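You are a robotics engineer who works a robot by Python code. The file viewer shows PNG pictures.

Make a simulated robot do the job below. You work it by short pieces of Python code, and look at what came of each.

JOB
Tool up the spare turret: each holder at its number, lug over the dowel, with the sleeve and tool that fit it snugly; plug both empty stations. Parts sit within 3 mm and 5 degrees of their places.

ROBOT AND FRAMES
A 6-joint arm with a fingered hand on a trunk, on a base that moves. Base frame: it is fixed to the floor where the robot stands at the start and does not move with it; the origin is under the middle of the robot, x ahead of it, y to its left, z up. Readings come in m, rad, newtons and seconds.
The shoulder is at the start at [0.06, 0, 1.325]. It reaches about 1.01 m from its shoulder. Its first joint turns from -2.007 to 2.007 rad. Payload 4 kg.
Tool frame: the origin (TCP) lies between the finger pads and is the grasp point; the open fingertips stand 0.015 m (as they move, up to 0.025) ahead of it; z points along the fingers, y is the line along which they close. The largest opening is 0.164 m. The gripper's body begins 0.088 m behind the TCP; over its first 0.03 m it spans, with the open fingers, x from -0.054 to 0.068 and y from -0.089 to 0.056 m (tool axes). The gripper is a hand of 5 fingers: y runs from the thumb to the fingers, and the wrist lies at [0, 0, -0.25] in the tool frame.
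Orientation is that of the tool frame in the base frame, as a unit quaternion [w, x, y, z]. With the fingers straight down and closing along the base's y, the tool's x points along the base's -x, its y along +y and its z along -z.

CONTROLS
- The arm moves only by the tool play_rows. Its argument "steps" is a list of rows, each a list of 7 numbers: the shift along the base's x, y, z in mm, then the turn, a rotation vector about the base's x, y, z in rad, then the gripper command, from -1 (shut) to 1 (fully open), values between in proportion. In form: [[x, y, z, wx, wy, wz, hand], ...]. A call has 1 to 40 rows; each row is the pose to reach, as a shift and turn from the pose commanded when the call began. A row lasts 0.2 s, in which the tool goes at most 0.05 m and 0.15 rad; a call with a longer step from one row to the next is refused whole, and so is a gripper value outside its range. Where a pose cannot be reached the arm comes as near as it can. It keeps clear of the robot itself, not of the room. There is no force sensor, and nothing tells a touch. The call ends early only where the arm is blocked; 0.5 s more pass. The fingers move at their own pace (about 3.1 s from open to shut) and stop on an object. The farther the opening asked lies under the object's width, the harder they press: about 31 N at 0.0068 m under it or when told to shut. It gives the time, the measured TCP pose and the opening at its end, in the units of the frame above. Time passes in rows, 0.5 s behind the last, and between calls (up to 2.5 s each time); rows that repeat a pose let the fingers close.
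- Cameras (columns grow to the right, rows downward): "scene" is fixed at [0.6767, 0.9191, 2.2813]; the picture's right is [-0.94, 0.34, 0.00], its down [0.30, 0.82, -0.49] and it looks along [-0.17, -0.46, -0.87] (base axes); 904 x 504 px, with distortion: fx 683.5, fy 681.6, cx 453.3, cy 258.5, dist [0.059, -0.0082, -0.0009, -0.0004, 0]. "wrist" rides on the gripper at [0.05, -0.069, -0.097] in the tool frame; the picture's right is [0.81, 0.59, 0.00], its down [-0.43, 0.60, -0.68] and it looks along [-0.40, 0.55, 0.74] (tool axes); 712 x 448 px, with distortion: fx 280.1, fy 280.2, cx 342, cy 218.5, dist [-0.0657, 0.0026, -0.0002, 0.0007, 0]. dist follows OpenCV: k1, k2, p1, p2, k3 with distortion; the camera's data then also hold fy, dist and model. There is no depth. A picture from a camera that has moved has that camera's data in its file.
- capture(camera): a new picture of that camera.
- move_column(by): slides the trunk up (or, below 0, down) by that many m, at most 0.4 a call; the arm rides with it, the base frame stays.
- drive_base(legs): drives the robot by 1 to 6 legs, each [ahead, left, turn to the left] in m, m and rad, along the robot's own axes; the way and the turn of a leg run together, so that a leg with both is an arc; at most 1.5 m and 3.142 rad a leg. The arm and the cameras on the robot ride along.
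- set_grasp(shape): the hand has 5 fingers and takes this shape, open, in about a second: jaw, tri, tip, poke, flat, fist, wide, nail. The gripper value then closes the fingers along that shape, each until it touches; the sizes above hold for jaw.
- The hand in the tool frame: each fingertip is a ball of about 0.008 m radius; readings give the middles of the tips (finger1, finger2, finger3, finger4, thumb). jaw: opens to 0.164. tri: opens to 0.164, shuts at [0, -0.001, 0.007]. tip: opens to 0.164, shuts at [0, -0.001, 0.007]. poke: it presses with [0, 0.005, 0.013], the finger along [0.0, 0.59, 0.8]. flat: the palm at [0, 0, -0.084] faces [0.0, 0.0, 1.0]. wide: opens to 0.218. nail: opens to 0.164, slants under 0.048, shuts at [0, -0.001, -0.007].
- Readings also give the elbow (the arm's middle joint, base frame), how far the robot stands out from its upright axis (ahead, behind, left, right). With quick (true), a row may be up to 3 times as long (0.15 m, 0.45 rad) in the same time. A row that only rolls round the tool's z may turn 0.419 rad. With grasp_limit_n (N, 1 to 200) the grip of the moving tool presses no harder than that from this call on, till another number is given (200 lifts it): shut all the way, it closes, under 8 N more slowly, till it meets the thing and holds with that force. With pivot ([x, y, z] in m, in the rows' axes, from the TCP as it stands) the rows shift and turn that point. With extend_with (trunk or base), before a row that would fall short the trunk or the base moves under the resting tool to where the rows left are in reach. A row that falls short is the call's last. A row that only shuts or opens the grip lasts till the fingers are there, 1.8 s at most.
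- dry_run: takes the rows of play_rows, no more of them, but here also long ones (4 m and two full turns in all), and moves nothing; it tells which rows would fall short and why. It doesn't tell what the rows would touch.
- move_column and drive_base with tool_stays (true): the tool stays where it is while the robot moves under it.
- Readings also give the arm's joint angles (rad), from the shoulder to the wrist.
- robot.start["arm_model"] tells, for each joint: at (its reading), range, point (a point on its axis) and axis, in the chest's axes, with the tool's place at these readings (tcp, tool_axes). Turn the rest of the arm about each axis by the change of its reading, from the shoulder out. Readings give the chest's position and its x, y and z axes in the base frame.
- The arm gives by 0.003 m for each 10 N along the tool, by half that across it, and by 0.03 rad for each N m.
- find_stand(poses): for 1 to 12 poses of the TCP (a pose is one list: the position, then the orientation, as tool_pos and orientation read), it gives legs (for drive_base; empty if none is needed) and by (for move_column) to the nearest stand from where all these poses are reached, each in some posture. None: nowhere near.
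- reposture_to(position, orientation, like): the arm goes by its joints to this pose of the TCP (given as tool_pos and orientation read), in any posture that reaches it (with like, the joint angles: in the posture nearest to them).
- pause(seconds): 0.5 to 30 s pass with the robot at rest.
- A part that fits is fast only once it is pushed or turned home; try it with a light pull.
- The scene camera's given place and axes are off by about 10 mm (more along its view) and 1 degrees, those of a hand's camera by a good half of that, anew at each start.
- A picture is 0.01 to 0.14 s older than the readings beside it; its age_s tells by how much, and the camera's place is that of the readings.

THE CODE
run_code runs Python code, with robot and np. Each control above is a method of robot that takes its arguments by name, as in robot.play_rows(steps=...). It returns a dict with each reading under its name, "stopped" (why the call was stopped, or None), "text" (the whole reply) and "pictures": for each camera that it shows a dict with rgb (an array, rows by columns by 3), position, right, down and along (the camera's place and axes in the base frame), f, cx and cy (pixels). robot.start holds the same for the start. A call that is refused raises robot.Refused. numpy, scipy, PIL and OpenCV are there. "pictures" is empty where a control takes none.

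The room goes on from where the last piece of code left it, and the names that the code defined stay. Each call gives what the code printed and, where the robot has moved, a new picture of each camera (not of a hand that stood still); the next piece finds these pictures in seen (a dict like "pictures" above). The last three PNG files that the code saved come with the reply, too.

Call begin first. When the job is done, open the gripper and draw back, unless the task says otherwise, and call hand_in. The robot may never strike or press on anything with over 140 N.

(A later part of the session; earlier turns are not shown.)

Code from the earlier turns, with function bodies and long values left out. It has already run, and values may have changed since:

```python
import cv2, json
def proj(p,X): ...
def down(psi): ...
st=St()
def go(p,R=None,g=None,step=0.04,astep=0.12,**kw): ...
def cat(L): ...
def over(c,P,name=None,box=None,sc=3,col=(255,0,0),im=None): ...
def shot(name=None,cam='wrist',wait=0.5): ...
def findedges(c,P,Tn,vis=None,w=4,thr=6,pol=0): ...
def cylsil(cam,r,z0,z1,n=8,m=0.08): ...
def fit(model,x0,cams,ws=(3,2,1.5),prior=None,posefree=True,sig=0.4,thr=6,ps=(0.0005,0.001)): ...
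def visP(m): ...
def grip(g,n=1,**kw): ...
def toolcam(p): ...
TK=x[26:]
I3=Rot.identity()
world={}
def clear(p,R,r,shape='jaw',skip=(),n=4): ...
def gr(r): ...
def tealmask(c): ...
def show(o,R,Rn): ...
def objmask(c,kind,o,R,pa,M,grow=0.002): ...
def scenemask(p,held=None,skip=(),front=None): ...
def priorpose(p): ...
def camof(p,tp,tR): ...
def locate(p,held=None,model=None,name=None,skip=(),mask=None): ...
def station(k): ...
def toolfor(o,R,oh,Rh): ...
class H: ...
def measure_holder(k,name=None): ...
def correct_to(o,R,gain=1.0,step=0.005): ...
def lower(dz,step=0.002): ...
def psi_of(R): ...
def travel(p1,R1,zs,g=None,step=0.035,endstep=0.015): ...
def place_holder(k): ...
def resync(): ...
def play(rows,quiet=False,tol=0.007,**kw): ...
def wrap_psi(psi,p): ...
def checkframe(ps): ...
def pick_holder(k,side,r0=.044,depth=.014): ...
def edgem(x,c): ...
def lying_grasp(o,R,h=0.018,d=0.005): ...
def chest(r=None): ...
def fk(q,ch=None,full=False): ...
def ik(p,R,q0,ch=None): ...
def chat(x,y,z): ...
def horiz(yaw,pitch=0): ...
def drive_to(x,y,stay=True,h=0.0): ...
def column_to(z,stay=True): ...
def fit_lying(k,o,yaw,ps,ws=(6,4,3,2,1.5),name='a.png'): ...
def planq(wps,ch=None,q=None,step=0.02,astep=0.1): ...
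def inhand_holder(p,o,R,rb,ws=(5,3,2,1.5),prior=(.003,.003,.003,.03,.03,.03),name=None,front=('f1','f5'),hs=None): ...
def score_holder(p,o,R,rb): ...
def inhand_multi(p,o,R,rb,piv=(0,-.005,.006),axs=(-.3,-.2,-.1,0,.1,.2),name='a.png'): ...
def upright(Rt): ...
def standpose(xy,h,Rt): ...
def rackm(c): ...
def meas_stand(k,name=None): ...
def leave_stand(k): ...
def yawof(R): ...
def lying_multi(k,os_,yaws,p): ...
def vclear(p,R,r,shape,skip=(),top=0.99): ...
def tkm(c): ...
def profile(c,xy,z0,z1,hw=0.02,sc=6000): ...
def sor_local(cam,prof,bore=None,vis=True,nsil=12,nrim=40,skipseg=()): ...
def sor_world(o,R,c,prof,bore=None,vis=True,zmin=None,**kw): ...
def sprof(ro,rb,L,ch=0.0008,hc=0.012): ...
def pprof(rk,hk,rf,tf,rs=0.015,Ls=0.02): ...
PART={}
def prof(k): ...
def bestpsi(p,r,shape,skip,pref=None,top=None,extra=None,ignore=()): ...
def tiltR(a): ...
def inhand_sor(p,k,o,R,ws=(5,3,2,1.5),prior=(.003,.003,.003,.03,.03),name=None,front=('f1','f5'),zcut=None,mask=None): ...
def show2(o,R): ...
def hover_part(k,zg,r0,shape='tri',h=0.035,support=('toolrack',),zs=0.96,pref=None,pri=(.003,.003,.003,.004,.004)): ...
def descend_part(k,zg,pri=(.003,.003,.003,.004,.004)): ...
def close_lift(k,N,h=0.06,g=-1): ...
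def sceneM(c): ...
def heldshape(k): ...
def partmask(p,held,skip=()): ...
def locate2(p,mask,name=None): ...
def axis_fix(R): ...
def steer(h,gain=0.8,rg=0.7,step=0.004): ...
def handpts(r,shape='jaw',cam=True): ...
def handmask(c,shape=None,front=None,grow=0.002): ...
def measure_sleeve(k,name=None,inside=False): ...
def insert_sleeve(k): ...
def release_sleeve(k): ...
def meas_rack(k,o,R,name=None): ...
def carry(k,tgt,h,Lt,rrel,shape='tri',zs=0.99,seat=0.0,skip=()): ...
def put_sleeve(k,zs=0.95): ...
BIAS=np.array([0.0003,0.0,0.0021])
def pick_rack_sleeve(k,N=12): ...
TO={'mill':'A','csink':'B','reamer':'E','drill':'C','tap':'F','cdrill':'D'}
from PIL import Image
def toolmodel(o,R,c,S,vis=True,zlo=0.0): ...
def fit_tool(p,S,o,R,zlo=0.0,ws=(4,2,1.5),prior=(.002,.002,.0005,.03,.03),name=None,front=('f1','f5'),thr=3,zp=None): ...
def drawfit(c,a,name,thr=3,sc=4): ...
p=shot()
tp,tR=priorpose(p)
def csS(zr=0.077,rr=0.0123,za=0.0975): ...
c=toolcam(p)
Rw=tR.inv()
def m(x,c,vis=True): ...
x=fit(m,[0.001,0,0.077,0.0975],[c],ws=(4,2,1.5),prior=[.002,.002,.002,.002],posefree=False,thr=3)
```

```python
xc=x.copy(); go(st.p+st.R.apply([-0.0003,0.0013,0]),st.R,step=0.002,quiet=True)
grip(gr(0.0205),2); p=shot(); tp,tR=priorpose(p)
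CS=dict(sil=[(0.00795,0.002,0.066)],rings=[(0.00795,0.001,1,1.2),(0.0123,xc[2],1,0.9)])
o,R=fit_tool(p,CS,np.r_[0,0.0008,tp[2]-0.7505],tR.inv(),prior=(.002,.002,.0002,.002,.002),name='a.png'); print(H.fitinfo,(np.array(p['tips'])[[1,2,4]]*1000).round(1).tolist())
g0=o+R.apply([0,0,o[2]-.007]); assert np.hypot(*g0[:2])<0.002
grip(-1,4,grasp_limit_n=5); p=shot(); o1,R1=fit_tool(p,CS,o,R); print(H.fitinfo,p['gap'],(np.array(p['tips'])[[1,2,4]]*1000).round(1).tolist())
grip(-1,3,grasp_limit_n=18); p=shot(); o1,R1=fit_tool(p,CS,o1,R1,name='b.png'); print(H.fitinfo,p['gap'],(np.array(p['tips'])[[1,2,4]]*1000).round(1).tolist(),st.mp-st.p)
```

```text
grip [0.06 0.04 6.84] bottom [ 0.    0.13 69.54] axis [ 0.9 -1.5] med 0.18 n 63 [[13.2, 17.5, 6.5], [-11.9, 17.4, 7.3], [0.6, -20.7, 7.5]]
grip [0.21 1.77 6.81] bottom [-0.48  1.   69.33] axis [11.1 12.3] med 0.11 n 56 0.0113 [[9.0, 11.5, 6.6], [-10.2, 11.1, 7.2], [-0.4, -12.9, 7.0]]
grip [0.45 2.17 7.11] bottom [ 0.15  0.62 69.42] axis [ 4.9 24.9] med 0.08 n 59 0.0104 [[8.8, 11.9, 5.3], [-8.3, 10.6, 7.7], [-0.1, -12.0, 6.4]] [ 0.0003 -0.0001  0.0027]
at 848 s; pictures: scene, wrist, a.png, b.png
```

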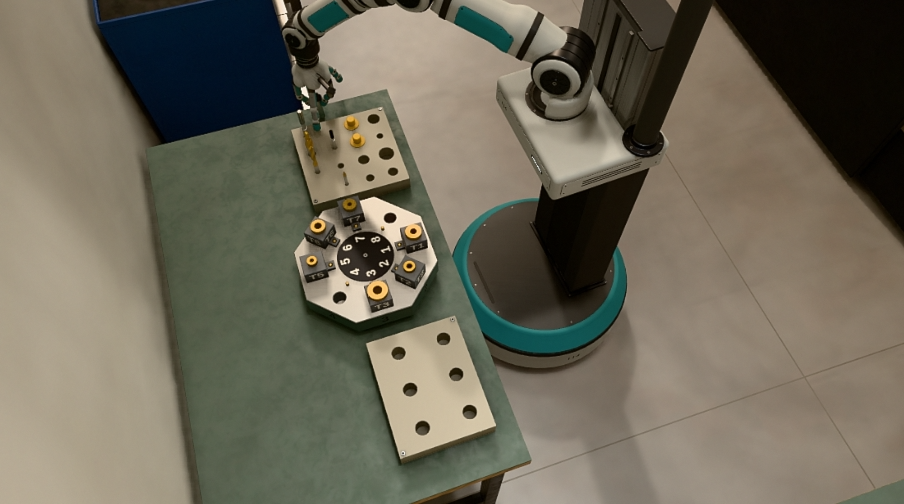

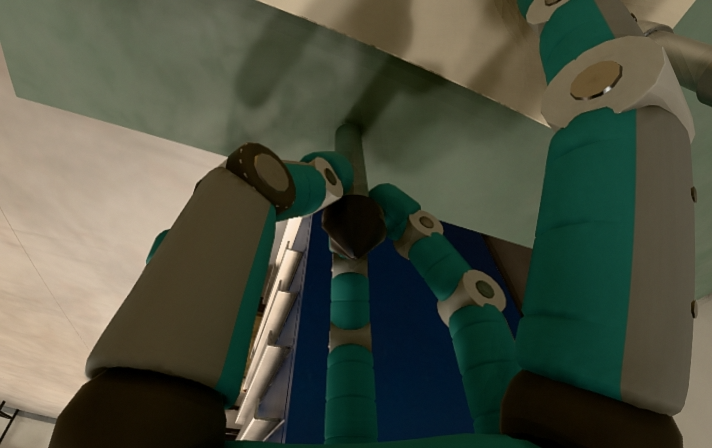

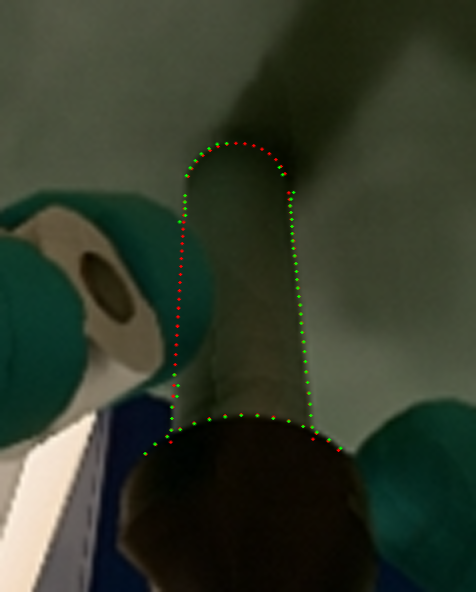

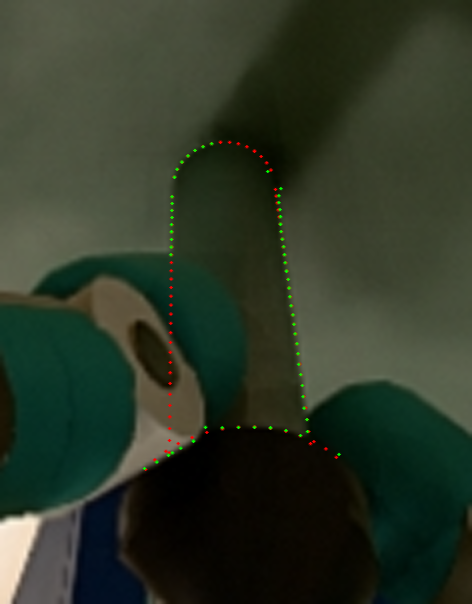

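```python
def tips3(p): return (np.array(p['tips'])[[1,2,4]]*1000).round(1).tolist()
lower(-0.008,0.002); p=shot(); o2,R2=fit_tool(p,CS,o1,R1); print(H.fitinfo,p['gap'],tips3(p),st.mp-st.p)
lower(-0.06,0.007); p=shot(); o2,R2=fit_tool(p,CS,o2,R2,name='a.png'); print(H.fitinfo,p['gap'],tips3(p),st.mp-st.p)
```

```text
grip [0.41 2.4  7.32] bottom [ 0.03  0.7  69.71] axis [ 6.  27.2] med 0.10 n 64 0.0104 [[8.8, 11.9, 5.3], [-8.3, 10.6, 7.7], [-0.1, -12.0, 6.4]] [ 0.0004 -0.0011  0.0016]
grip [0.23 2.34 7.29] bottom [ 0.14  1.6  70.  ] axis [ 1.4 11.8] med 0.11 n 67 0.0104 [[7.9, 11.1, 5.5], [-7.9, 10.8, 6.2], [0.3, -12.4, 7.0]] [0.0017 0.0006 0.0028]
at 852 s; pictures: scene, wrist, a.png
```

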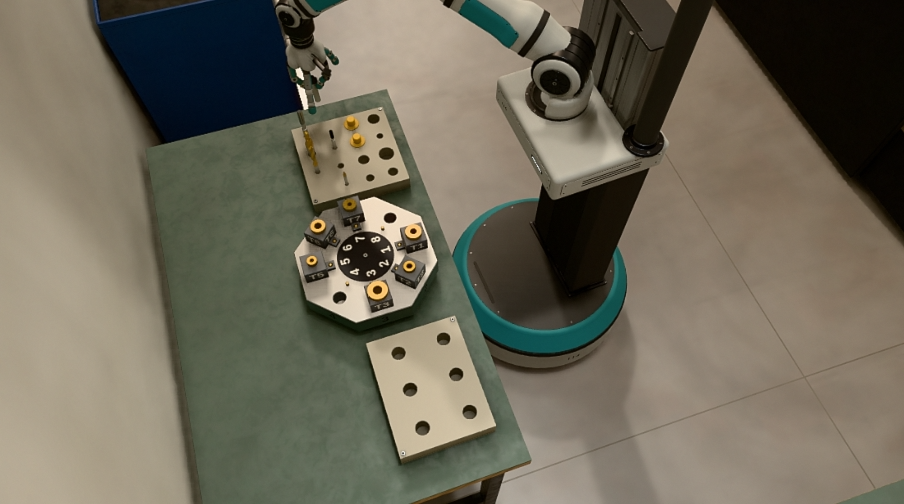

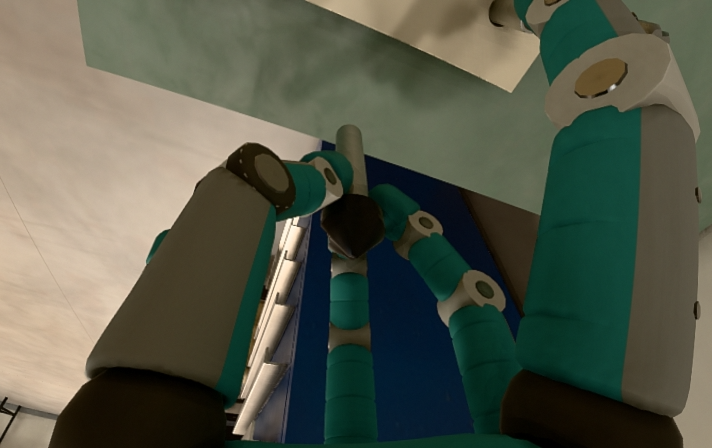

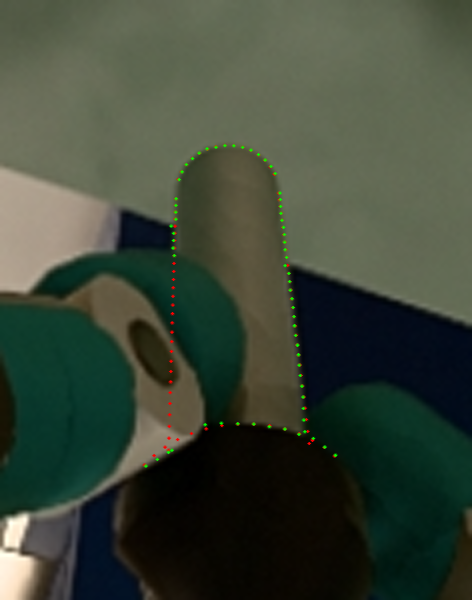

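```python
TS={'csink':CS}; TR={'csink':0.008}; TLEN={'csink':0.0975}; TRM={'csink':0.0125}
def heldtool(k): return ('cyl',H.oh,H.Rh,[(TR[k],0,TLEN[k])]+([(TRM[k],0.075,TLEN[k]-0.005)] if k in TRM else []))
def carry_tool(k,zs=1.0,h=0.015,depth=0.046):
    s=TO[k]; tgt=world[s][1]; world.pop(k,None)
    pg=tgt+[0,0,H.oh[2]-depth]; psi,v=bestpsi(pg,TRM.get(k,TR[k])+.008+.007,'tri',(s,PART[s]['to']),pref=wrap_psi(psi_of(st.R),st.p)); print('place psi',round(psi,2),v); assert v[0]>2.5
    Rt=axis_fix(down(psi)*H.Rh)*down(psi); pt=tgt+[0,0,h]-Rt.apply(H.oh); travel(pt-BIAS,Rt,zs,step=0.025,endstep=0.01)
def measure_tool(k,name=None,inside=False,prior=None):
    p=shot(); s=TO[k]; o=world[s][1]; H.p=p
    dep=o[2]-(priorpose(p)[0][2]-H.ref[0][2])
    if inside: H.oh,H.Rh=fit_tool(p,TS[k],*H.ref,zlo=max(dep,0)+0.003,ws=(3,2,1.5),prior=prior or (.0007,.0007,.0004,.006,.006))
    else: H.oh,H.Rh=fit_tool(p,TS[k],*H.ref,ws=(4,2,1.5),prior=prior or (.0007,.0007,.0002,.03,.03))
    mask=partmask(p,heldtool(k)); tp,tR,c=locate2(p,mask)
    c=dict(c); c['mask']=partmask(p,heldtool(k),skip=(s,)); pf=prof(s)[:4]
    def m(x,c,vis=True): return sor_world(x[:3],I3,c,pf,PART[s]['bore'],vis)
    x=fit(m,o,[c],ws=(2,1.5),prior=[.0008,.0008,.0002],posefree=False,thr=4,sig=0.5); H.tgt=x[:3]
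    H.tip,H.R,H.tp=tp+tR.apply(H.oh),tR*H.Rh,tp
    print(' ',H.fitinfo,'\n    tip err',((H.tip-H.tgt)*1000).round(2),'axis',(H.R.apply([0,0,1.])[:2]*1000).round(1),'| push %.1f'%((st.mp-st.p)[2]*1000),'| sleeve',((x-o)*1000).round(1),'med %.2f n %d'%(fit.med,fit.n),H.loc,'gap',p['gap'])
    if name:
        uv=proj(c,H.tgt)[0]; box=(uv[0]-70,uv[1]-55,uv[0]+70,uv[1]+125); im=over(c,visP(m(x,c)),box=box,sc=5); over(c,visP(toolmodel(H.tip,H.R,c,TS[k],zlo=max(H.tgt[2]-H.tip[2],0))),name,box=box,sc=5,col=(0,255,255),im=im)
H.oh,H.Rh=o2,R2; H.ref=(o2,R2)
carry_tool('csink'); measure_tool('csink','a.png')
```

```text
place psi -1.98 (18.2, 'D', 'f1s')
  grip [0.46 2.07 7.11] bottom [-0.28  1.85 70.1 ] axis [11.8  3.4] med 0.15 n 62 
    tip err [ 0.74  0.8  13.83] axis [-3.6  4.7] | push 1.4 | sleeve [-0.8 -0.3  0. ] med 0.27 n 71 loc n 250 med 0.20 dp [-0.8  0.  -0.3] gap 0.0104
at 860 s; pictures: scene, wrist, a.png
```

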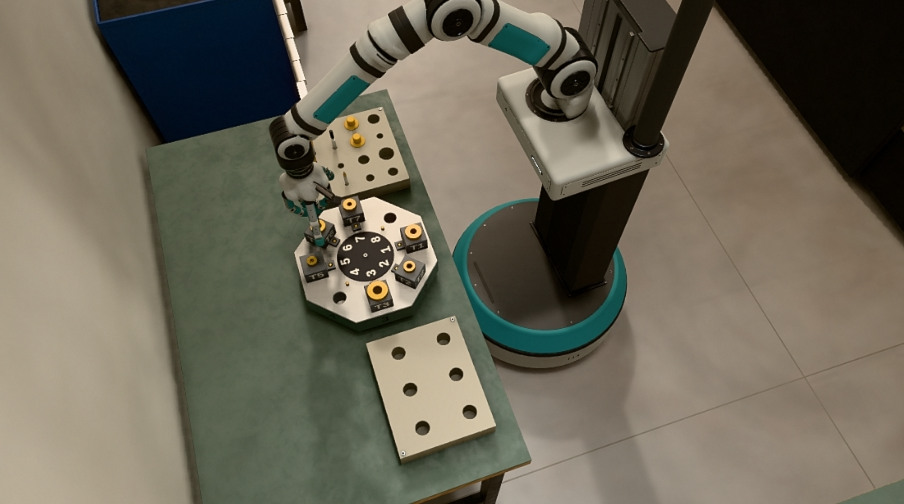

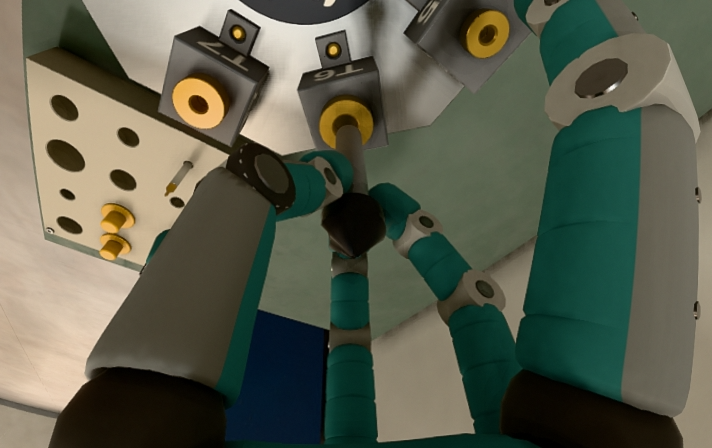

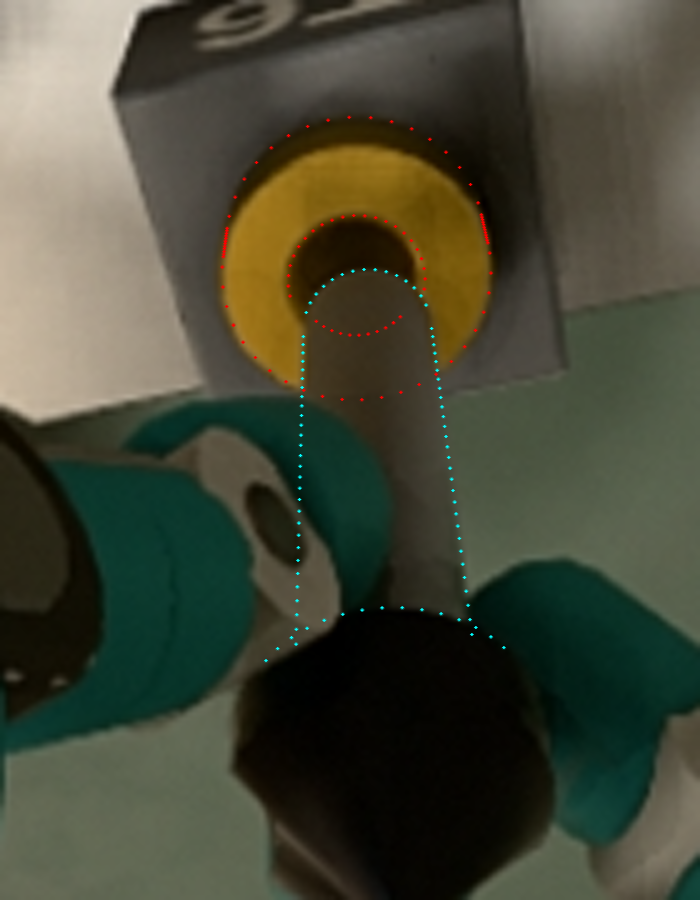

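```python
def align_tool(k,tol=0.0005):
    H.ref=(H.oh,H.Rh); steer(.004); measure_tool(k,'a.png')
    for i in range(4):
        e=np.hypot(*(H.tip-H.tgt)[:2]); t=np.hypot(*H.R.apply([0,0,1.])[:2])
        if e<tol and t<0.014: break
        steer(.003,0.6,0.5); measure_tool(k,'a.png')
align_tool('csink')
```

```text
grip [0.45 2.   7.03] bottom [-0.25  1.9  70.13] axis [11.   1.6] med 0.17 n 59 
    tip err [ 0.58 -0.27  4.22] axis [-5.3  3.6] | push 2.6 | sleeve [-0.8 -0.2  0. ] med 0.27 n 67 loc n 233 med 0.22 dp [-0.5  0.6 -0.1] gap 0.0104
  grip [0.45 2.02 7.03] bottom [-0.26  1.88 70.13] axis [11.2  2.2] med 0.15 n 58 
    tip err [-0.03 -0.98  3.76] axis [-4.5  4.2] | push 2.9 | sleeve [-0.7 -0.2  0. ] med 0.23 n 65 loc n 237 med 0.23 dp [-1.   0.3 -0.4] gap 0.0104
  grip [0.31 1.97 7.04] bottom [-0.22  2.   70.15] axis [ 8.3 -0.5] med 0.16 n 58 
    tip err [0.19 0.01 2.39] axis [1.5 1.5] | push 1.9 | sleeve [-0.9 -0.1  0. ] med 0.20 n 70 loc n 236 med 0.25 dp [-1.  -0.7 -0.1] gap 0.0104
at 863 s; pictures: scene, wrist, a.png
```

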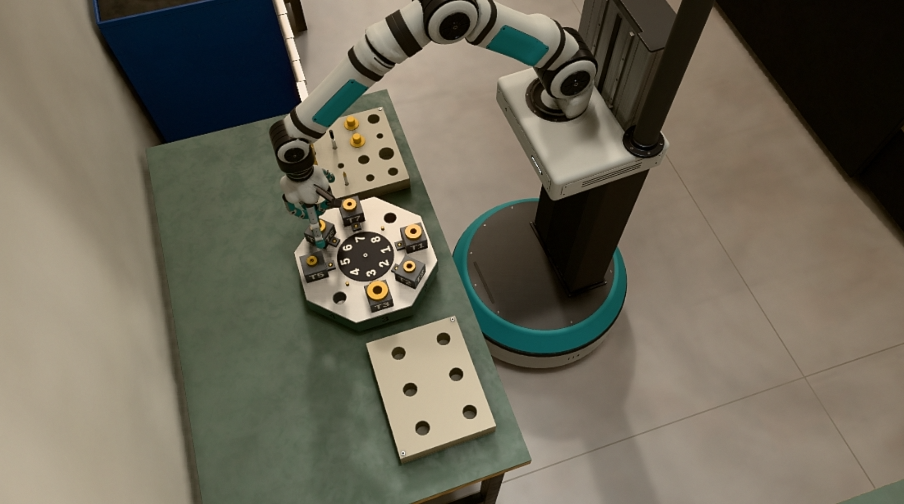

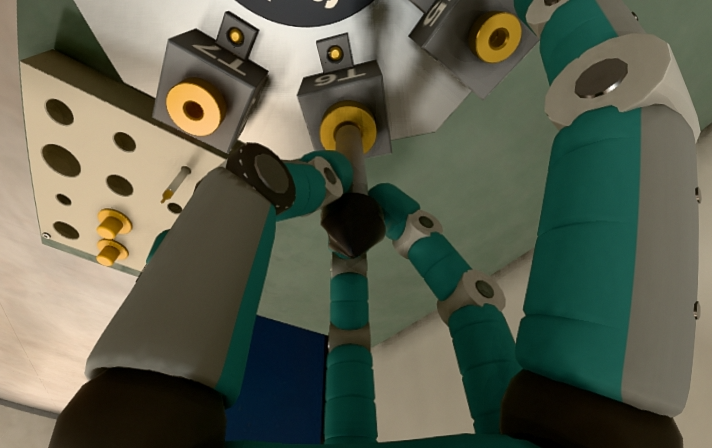

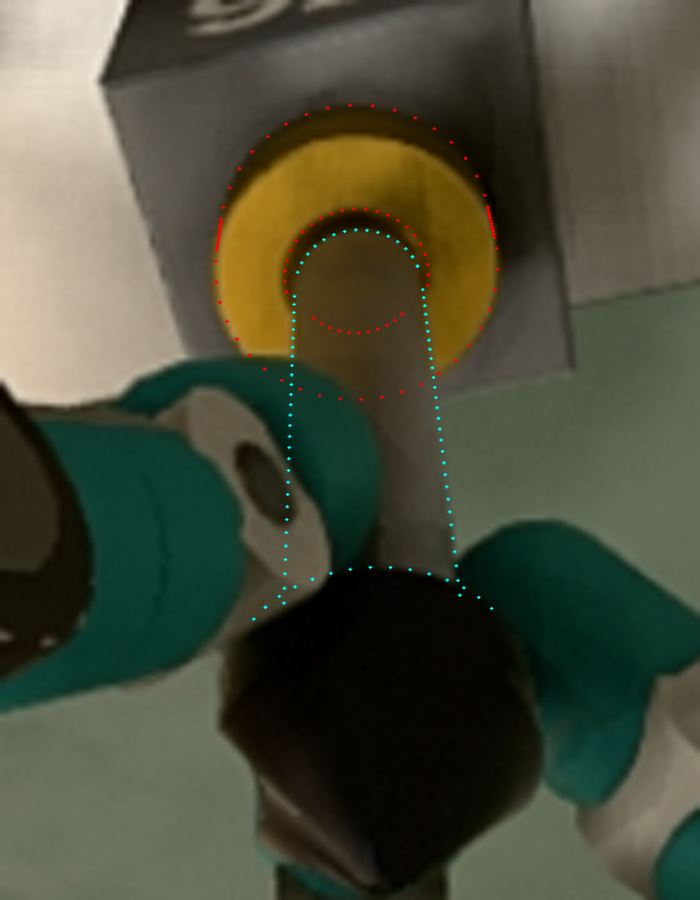

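```python
H.ref=(H.oh,H.Rh); lower(.009,0.0015); measure_tool('csink','a.png',True)
```

```text
grip [0.47 1.65 7.02] bottom [-0.07  1.56 70.16] axis [8.7 1.4] med 0.18 n 39 
    tip err [-0.95  0.37 -6.45] axis [1.7 0.9] | push 2.3 | sleeve [-0.9 -0.  -0. ] med 0.22 n 54 loc n 231 med 0.22 dp [-0.5  0.1  0.1] gap 0.0104
at 866 s; pictures: scene, wrist, a.png
```

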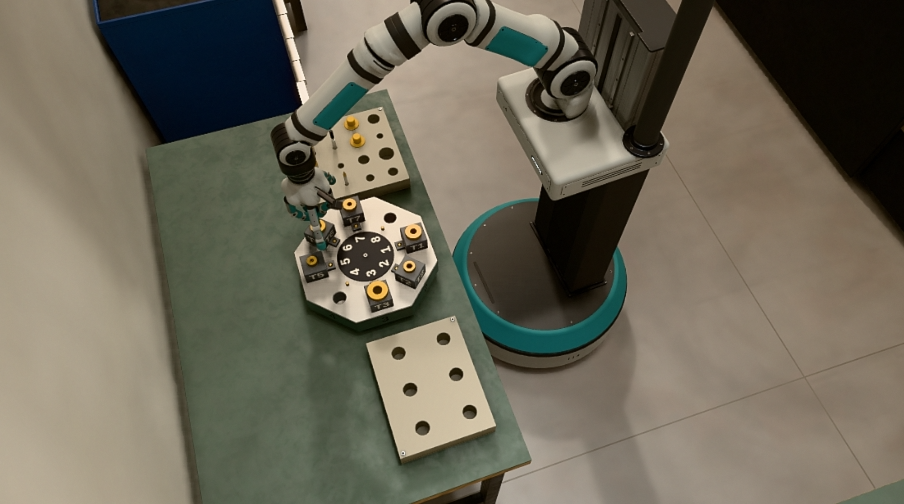

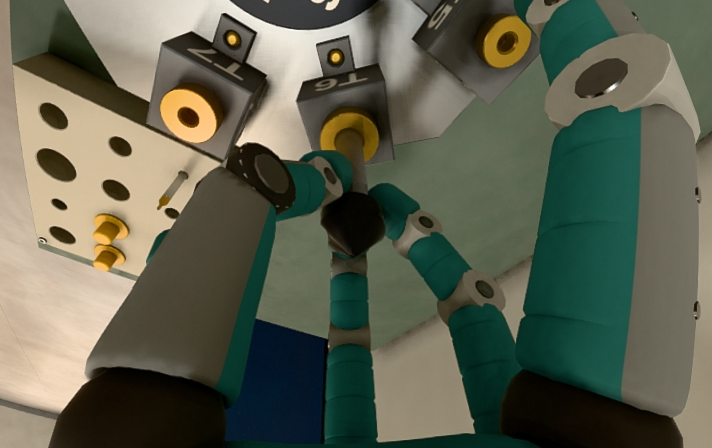

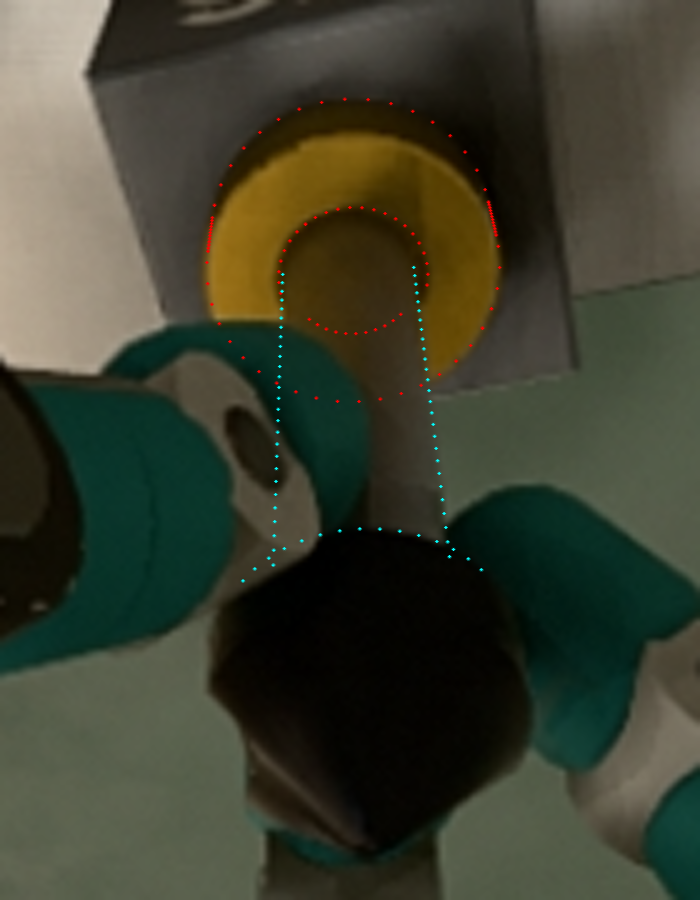

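```python
def sink_tool(k,depths):
    z0=st.p[2]; d0=H.tgt[2]-H.tip[2]
    for d in depths:
        dz=d-(d0+z0-st.p[2]); lower(dz,0.0025 if dz>0.005 else 0.001); measure_tool(k,'a.png',True)
        got=H.tgt[2]-H.tip[2]; print('   asked %.1f got %.1f'%(d*1000,got*1000))
        if d-got>0.0018: return got
sink_tool('csink',[.018,.028,.034,.038,.041,.044,.047,.050,.0525])
```

```text
grip [0.4  1.81 7.08] bottom [-0.11  1.87 70.22] axis [ 8.  -0.9] med 0.21 n 29 
    tip err [ -0.54  -0.21 -18.41] axis [0.6 0.2] | push 3.3 | sleeve [-1.2  0.2 -0.1] med 0.31 n 51 loc n 222 med 0.23 dp [-1.1 -1.  -1.1] gap 0.0104
   asked 18.0 got 18.4
  grip [0.46 1.98 7.12] bottom [-0.31  1.92 70.26] axis [12.1  0.9] med 0.23 n 25 
    tip err [ -0.48  -0.26 -28.43] axis [4.  4.7] | push 2.4 | sleeve [-1.2  0.1 -0. ] med 0.39 n 40 loc n 219 med 0.16 dp [-0.7  0.1  0. ] gap 0.0106
   asked 28.0 got 28.4
  grip [0.5  1.88 7.08] bottom [-0.22  1.82 70.22] axis [11.3  0.9] med 0.22 n 22 
    tip err [ -0.36  -0.09 -34.42] axis [3.5 4.2] | push 2.7 | sleeve [-1.2  0.1  0. ] med 0.37 n 32 loc n 206 med 0.16 dp [ 0.1  0.3 -0.7] gap 0.0106
   asked 34.0 got 34.4
  grip [0.34 2.21 7.12] bottom [-0.61  2.07 70.26] axis [14.9  2.3] med 0.24 n 25 
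    tip err [ -0.29  -0.51 -37.89] axis [7.6 6.3] | push 3.4 | sleeve [-1.2  0.1  0. ] med 0.35 n 28 loc n 207 med 0.19 dp [-1.  -0.1 -1.5] gap 0.0106
   asked 38.0 got 37.9
  grip [0.51 2.08 7.14] bottom [-0.27  2.03 70.28] axis [12.4  0.8] med 0.21 n 18 
    tip err [ -0.41  -0.4  -41.11] axis [5.2 3.8] | push 2.1 | sleeve [-1.2  0.   0. ] med 0.21 n 23 loc n 211 med 0.18 dp [-0.6  0.6 -0.2] gap 0.0099
   asked 41.0 got 41.1
  grip [0.48 2.28 7.11] bottom [-0.25  2.26 70.25] axis [11.6  0.3] med 0.26 n 19 
    tip err [ -0.3   -0.62 -43.99] axis [4.1 3.9] | push 2.4 | sleeve [-1.3  0.1  0. ] med 0.35 n 24 loc n 194 med 0.18 dp [-0.4 -0.3 -0.4] gap 0.0099
   asked 44.0 got 44.0
  grip [0.42 2.74 7.09] bottom [-0.41  2.65 70.23] axis [13.   1.4] med 0.31 n 21 
    tip err [  0.49  -1.1  -47.35] axis [6.1 5.9] | push 2.3 | sleeve [-1.   0.1 -0. ] med 0.30 n 20 loc n 189 med 0.20 dp [-0.3 -0.7 -0.3] gap 0.0104
   asked 47.0 got 47.3
  grip [0.49 2.61 7.01] bottom [-0.24  2.53 70.15] axis [11.6  1.3] med 0.35 n 20 
    tip err [  0.68  -0.92 -50.18] axis [6.2 3.2] | push 2.1 | sleeve [-1.2  0.2 -0. ] med 0.32 n 21 loc n 200 med 0.21 dp [-0.4  0.3 -0.4] gap 0.0104
   asked 50.0 got 50.2
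  grip [0.43 2.72 6.93] bottom [-0.32  2.57 70.07] axis [11.8  2.3] med 0.25 n 22 
    tip err [  0.26  -0.78 -51.67] axis [5.4 3.6] | push 2.8 | sleeve [-1.1  0.1 -0. ] med 0.33 n 20 loc n 186 med 0.19 dp [-0.2 -0.4 -1.2] gap 0.0115
   asked 52.5 got 51.7
at 881 s; pictures: scene, wrist, a.png
```

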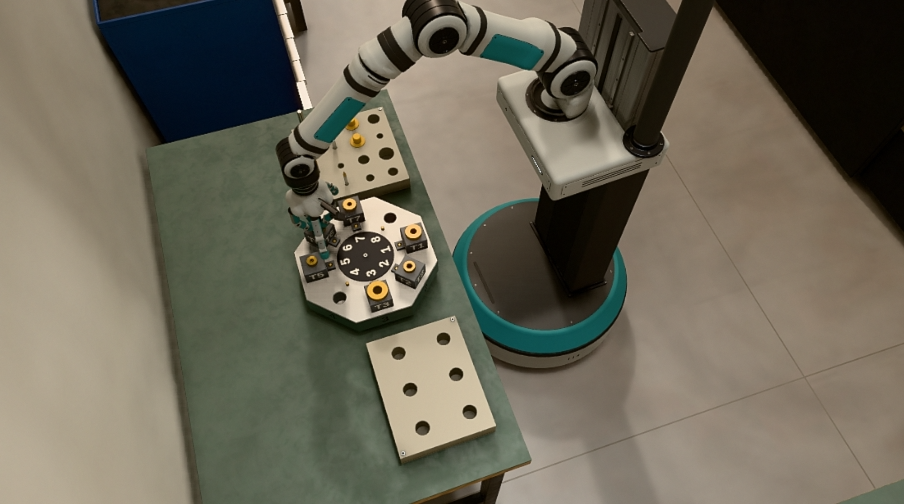

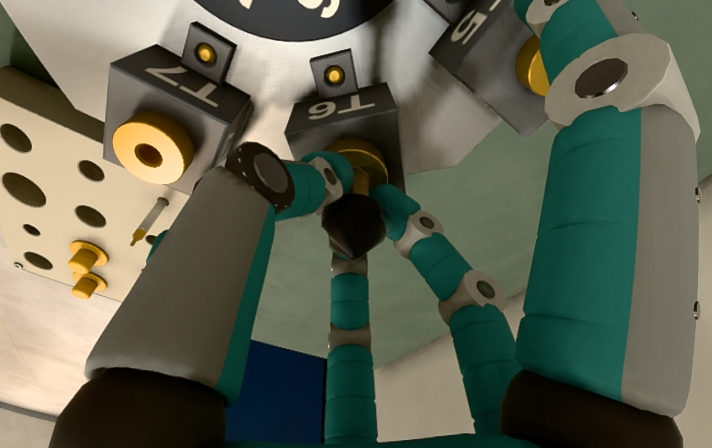

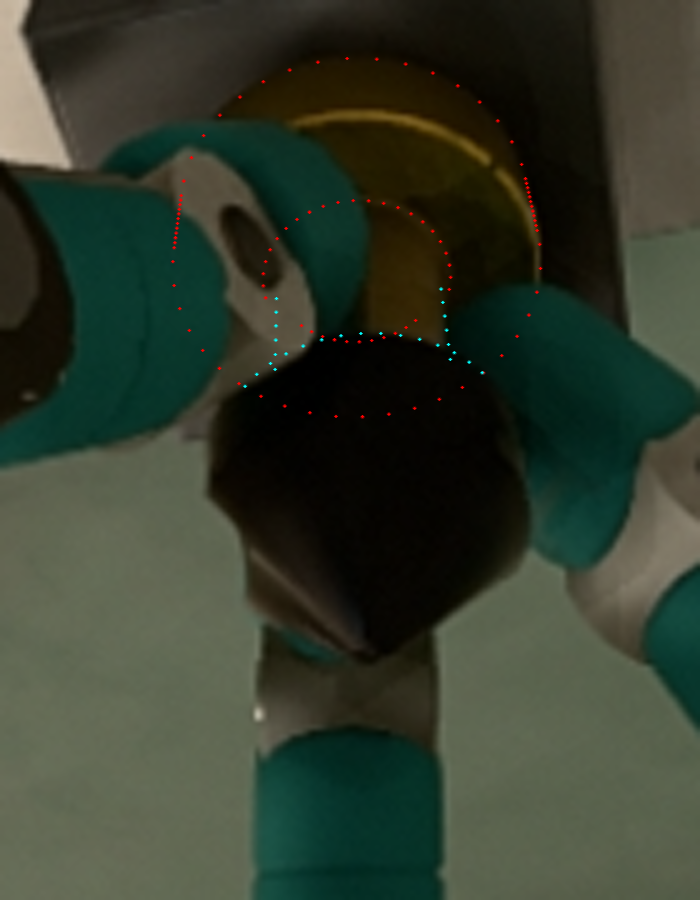

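```python
pA=H.p; lower(.002,.001); measure_tool('csink',None,True); pB=H.p
grip(gr(0.0215),2); measure_tool('csink',None,True,prior=(.0007,.0007,.004,.004,.004)); pC=H.p
Image.fromarray(np.hstack([cv2.resize(q['rgb'][120:290,300:410],None,fx=4,fy=4,interpolation=cv2.INTER_CUBIC) for q in (pA,pB,pC)])).save('a.png')
```

```text
grip [0.42 2.84 6.99] bottom [-0.4   2.69 70.13] axis [13.   2.4] med 0.30 n 21 
    tip err [  0.27  -0.83 -51.79] axis [5.6 4.1] | push 4.7 | sleeve [-1.2  0.2 -0. ] med 0.21 n 20 loc n 189 med 0.20 dp [-0.2 -0.4 -1.1] gap 0.0108
  grip [0.41 2.22 5.55] bottom [-0.16  2.23 68.69] axis [ 9.  -0.1] med 0.28 n 9 
    tip err [  0.29  -0.68 -53.2 ] axis [3.2 2.1] | push 4.0 | sleeve [-1.4  0.2  0.1] med 0.37 n 26 loc n 177 med 0.21 dp [-1.6 -0.4 -1.1] gap 0.026
at 885 s; pictures: scene, wrist, a.png
```

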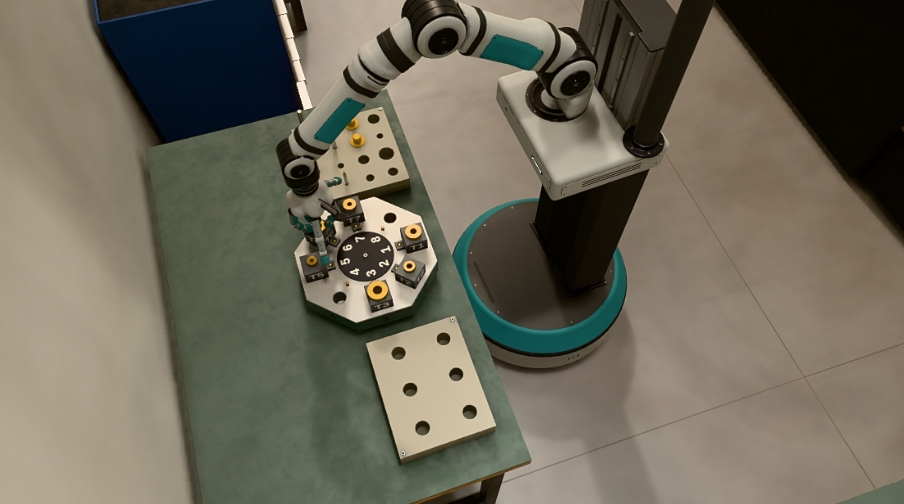

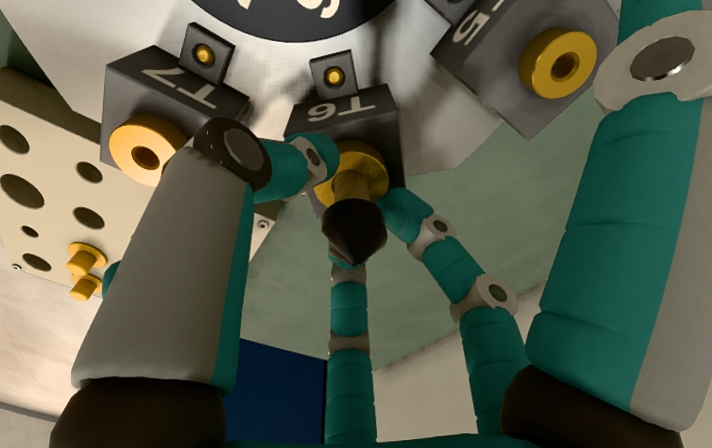

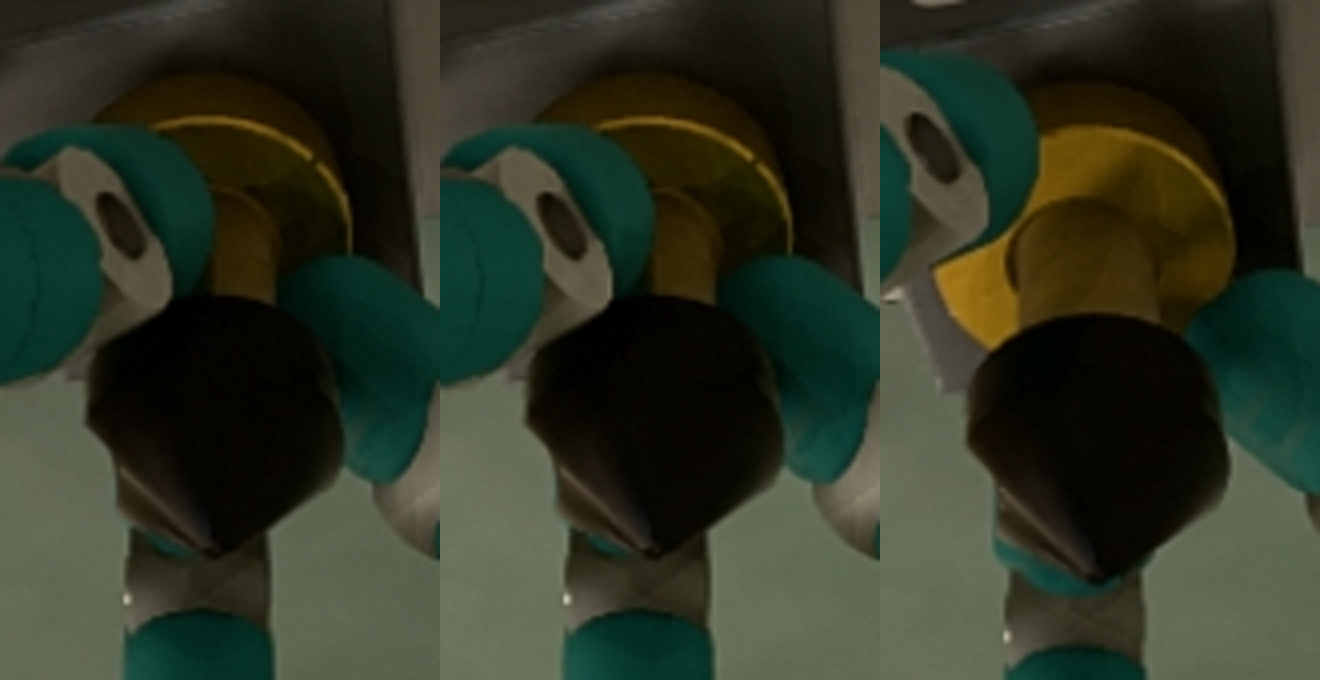

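```python
def leave_tool(k,r,zs=None):
    s=TO[k]; top=0.828+TLEN[k]
    lower(-0.003,0.002); grip(gr(r),2)
    go(np.r_[st.p[:2],top+0.028],st.R,step=0.008,quiet=True)
    world[k]=('cyl',np.r_[H.tgt[:2],top],I3,[(TR[k],-TLEN[k]+0.05,0)]+([(TRM[k]+.001,-0.024,0)] if k in TRM else []))
leave_tool('csink',0.028); world['B']=('cyl',np.r_[0.6665,-0.0082,0.8795],I3,world['B'][3]); p=shot()
```

```text
at 889 s; pictures: scene, wrist
```

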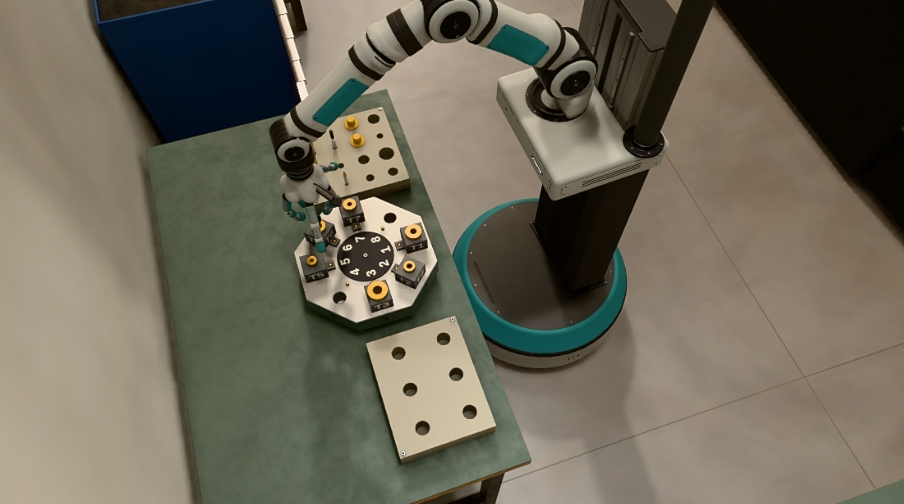

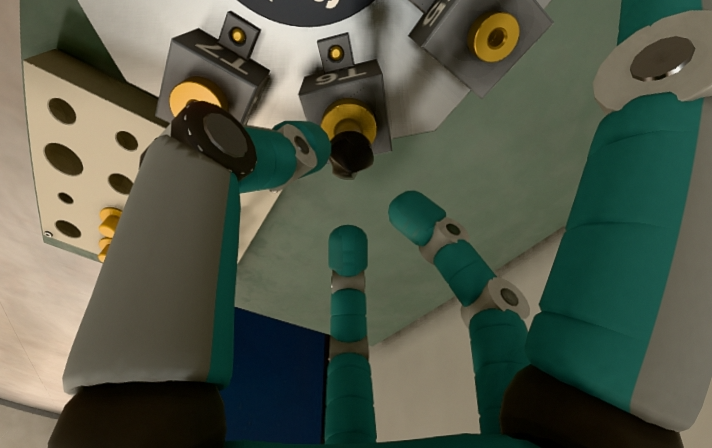

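```python
print(TK)
psi=-1.1; Rg=down(psi); camoff=Rg.apply([0.05,-0.069,0]); u=camoff/np.linalg.norm(camoff); hole=np.array([0.556,-0.228,0.7925])
tgt=np.r_[(hole+u*0.068-camoff)[:2],0.935]; print(tgt,clear(tgt,Rg,0.02,'tri'))
travel(tgt-BIAS,Rg,0.965,gr(0.02)); p=shot()
tp,tR=locate(p,model=tkm,mask=handmask(p)|tealmask(p),name='b.png'); c=camof(p,tp,tR)
a=np.arange(40)*np.pi/20; uv=proj(c,hole)[0]; box=(uv[0]-30,uv[1]-30,uv[0]+30,uv[1]+30)
im=np.clip(cv2.resize(p['rgb'][int(box[1]):int(box[3]),int(box[0]):int(box[2])],None,fx=12,fy=12,interpolation=cv2.INTER_CUBIC).astype(float)*1.6,0,255).astype(np.uint8); Image.fromarray(im).save('a.png'); pH=c
```

```text
[ 0.5226 -0.2585  0.7923 -0.0427  0.1315  0.1316  0.4229 -0.3501  0.017   0.4312 -0.159   0.0135  0.5557 -0.2282  0.0086]
[ 0.573  -0.2307  0.935 ] [(27.9, 'drill', 'f3t'), (41.3, 'reamer', 'f4s'), (46.0, 'mill', 'f4s'), (68.6, 'tap', 'f4s')]
  located: vs prior [-0.56 -0.63 -0.68] vs cmd [ 0.57 -0.5   2.38] rot vs cmd [-1.6  4.7  5.5] n 63 med 0.06
at 893 s; pictures: scene, wrist, b.png, a.png
```

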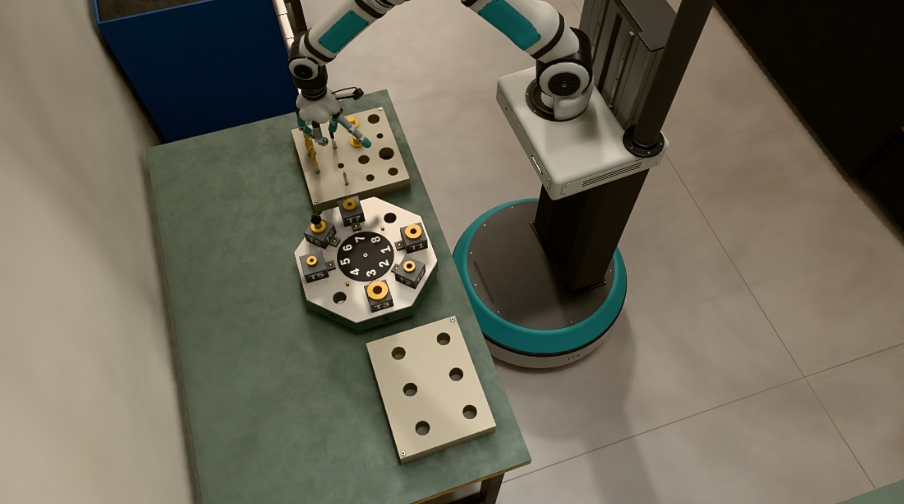

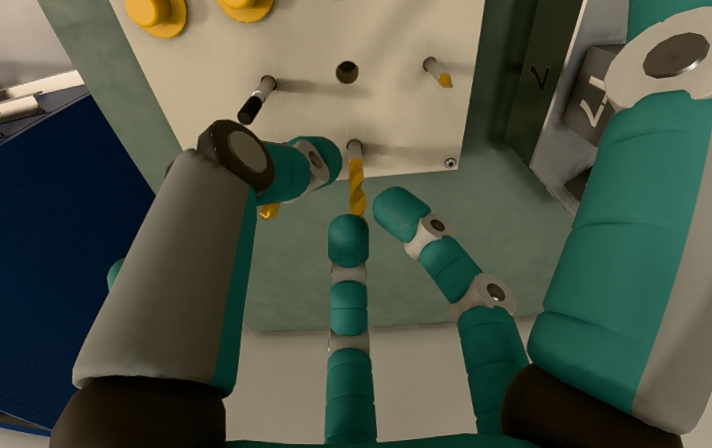

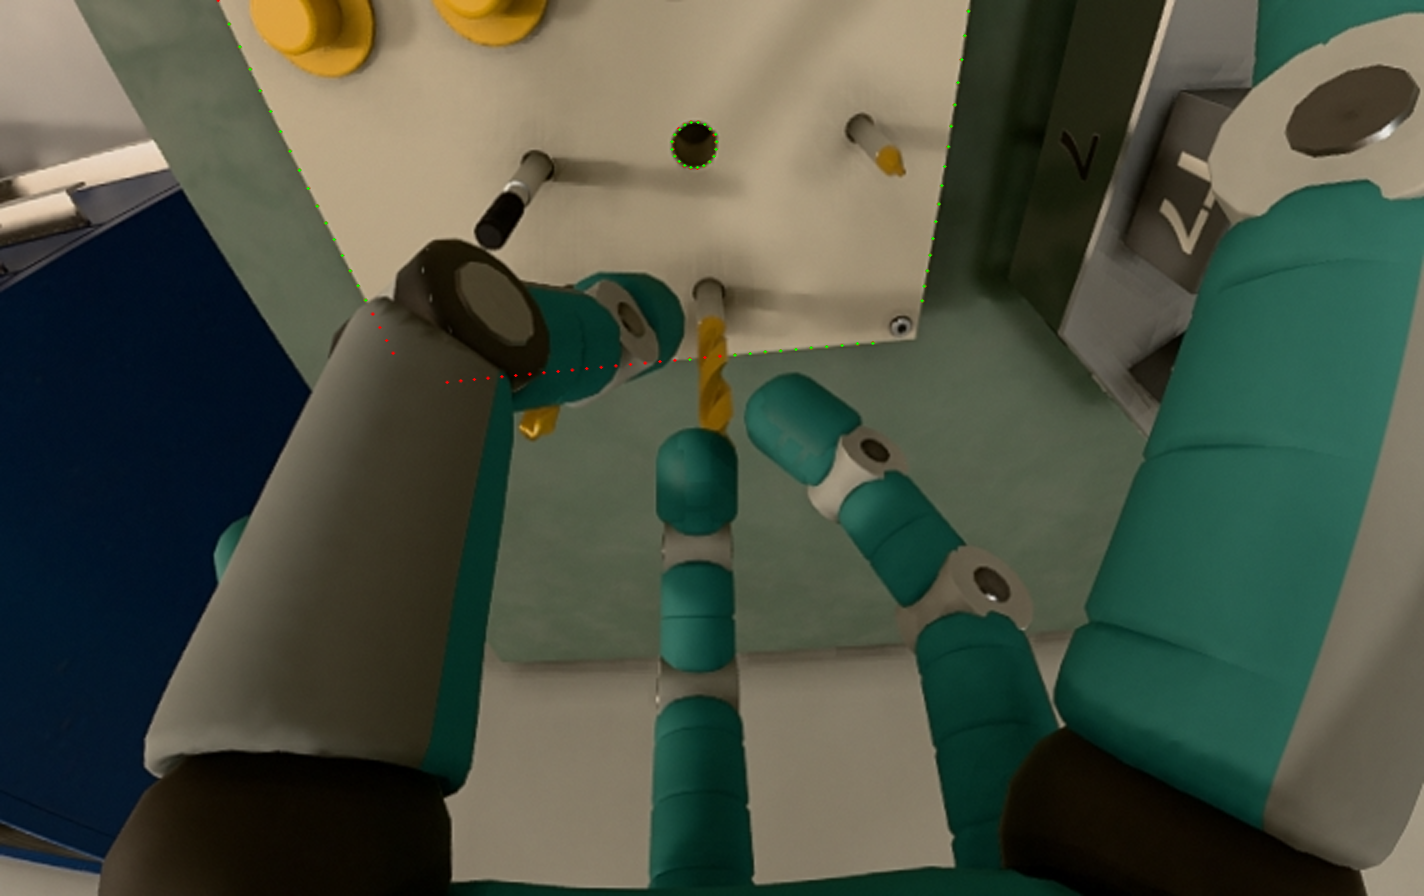

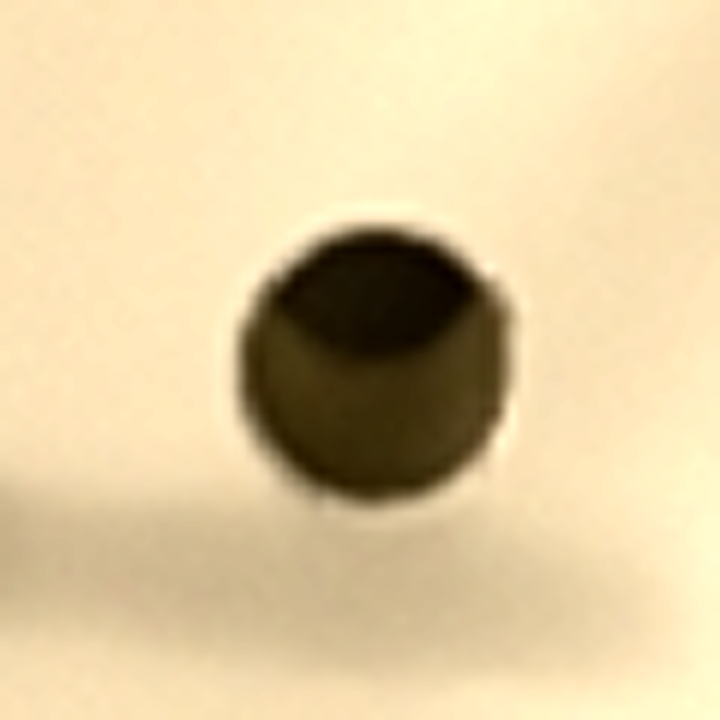

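```python
c=dict(pH); a0=np.arctan2(*(hole-c['position'])[[1,0]])
def m(x,c,vis=True):
    a=np.arange(32)*np.pi/16; b=a0+np.linspace(-0.8,0.8,13); A=np.r_[a,b]; e=np.c_[np.cos(A),np.sin(A),0*A]
    P=e*x[2]+[x[0],x[1],0.7923]; P[32:,2]-=x[3]; return P,np.c_[-e[:,1],e[:,0],0*A],np.ones(len(A),bool)
x=fit(m,[0.5557,-0.2282,0.0086,0.034],[c],ws=(3,2,1.5),prior=[.002,.002,.001,.01],posefree=False,thr=2); print(x,fit.sd,fit.n,fit.med); drawfit(c,m(x,c),'a.png',2,8)
```

```text
[ 0.5558 -0.2281  0.0086  0.0363] [0.0001 0.0001 0.0001 0.0006] 45 0.12074255115176523
at 893 s; pictures: a.png
```

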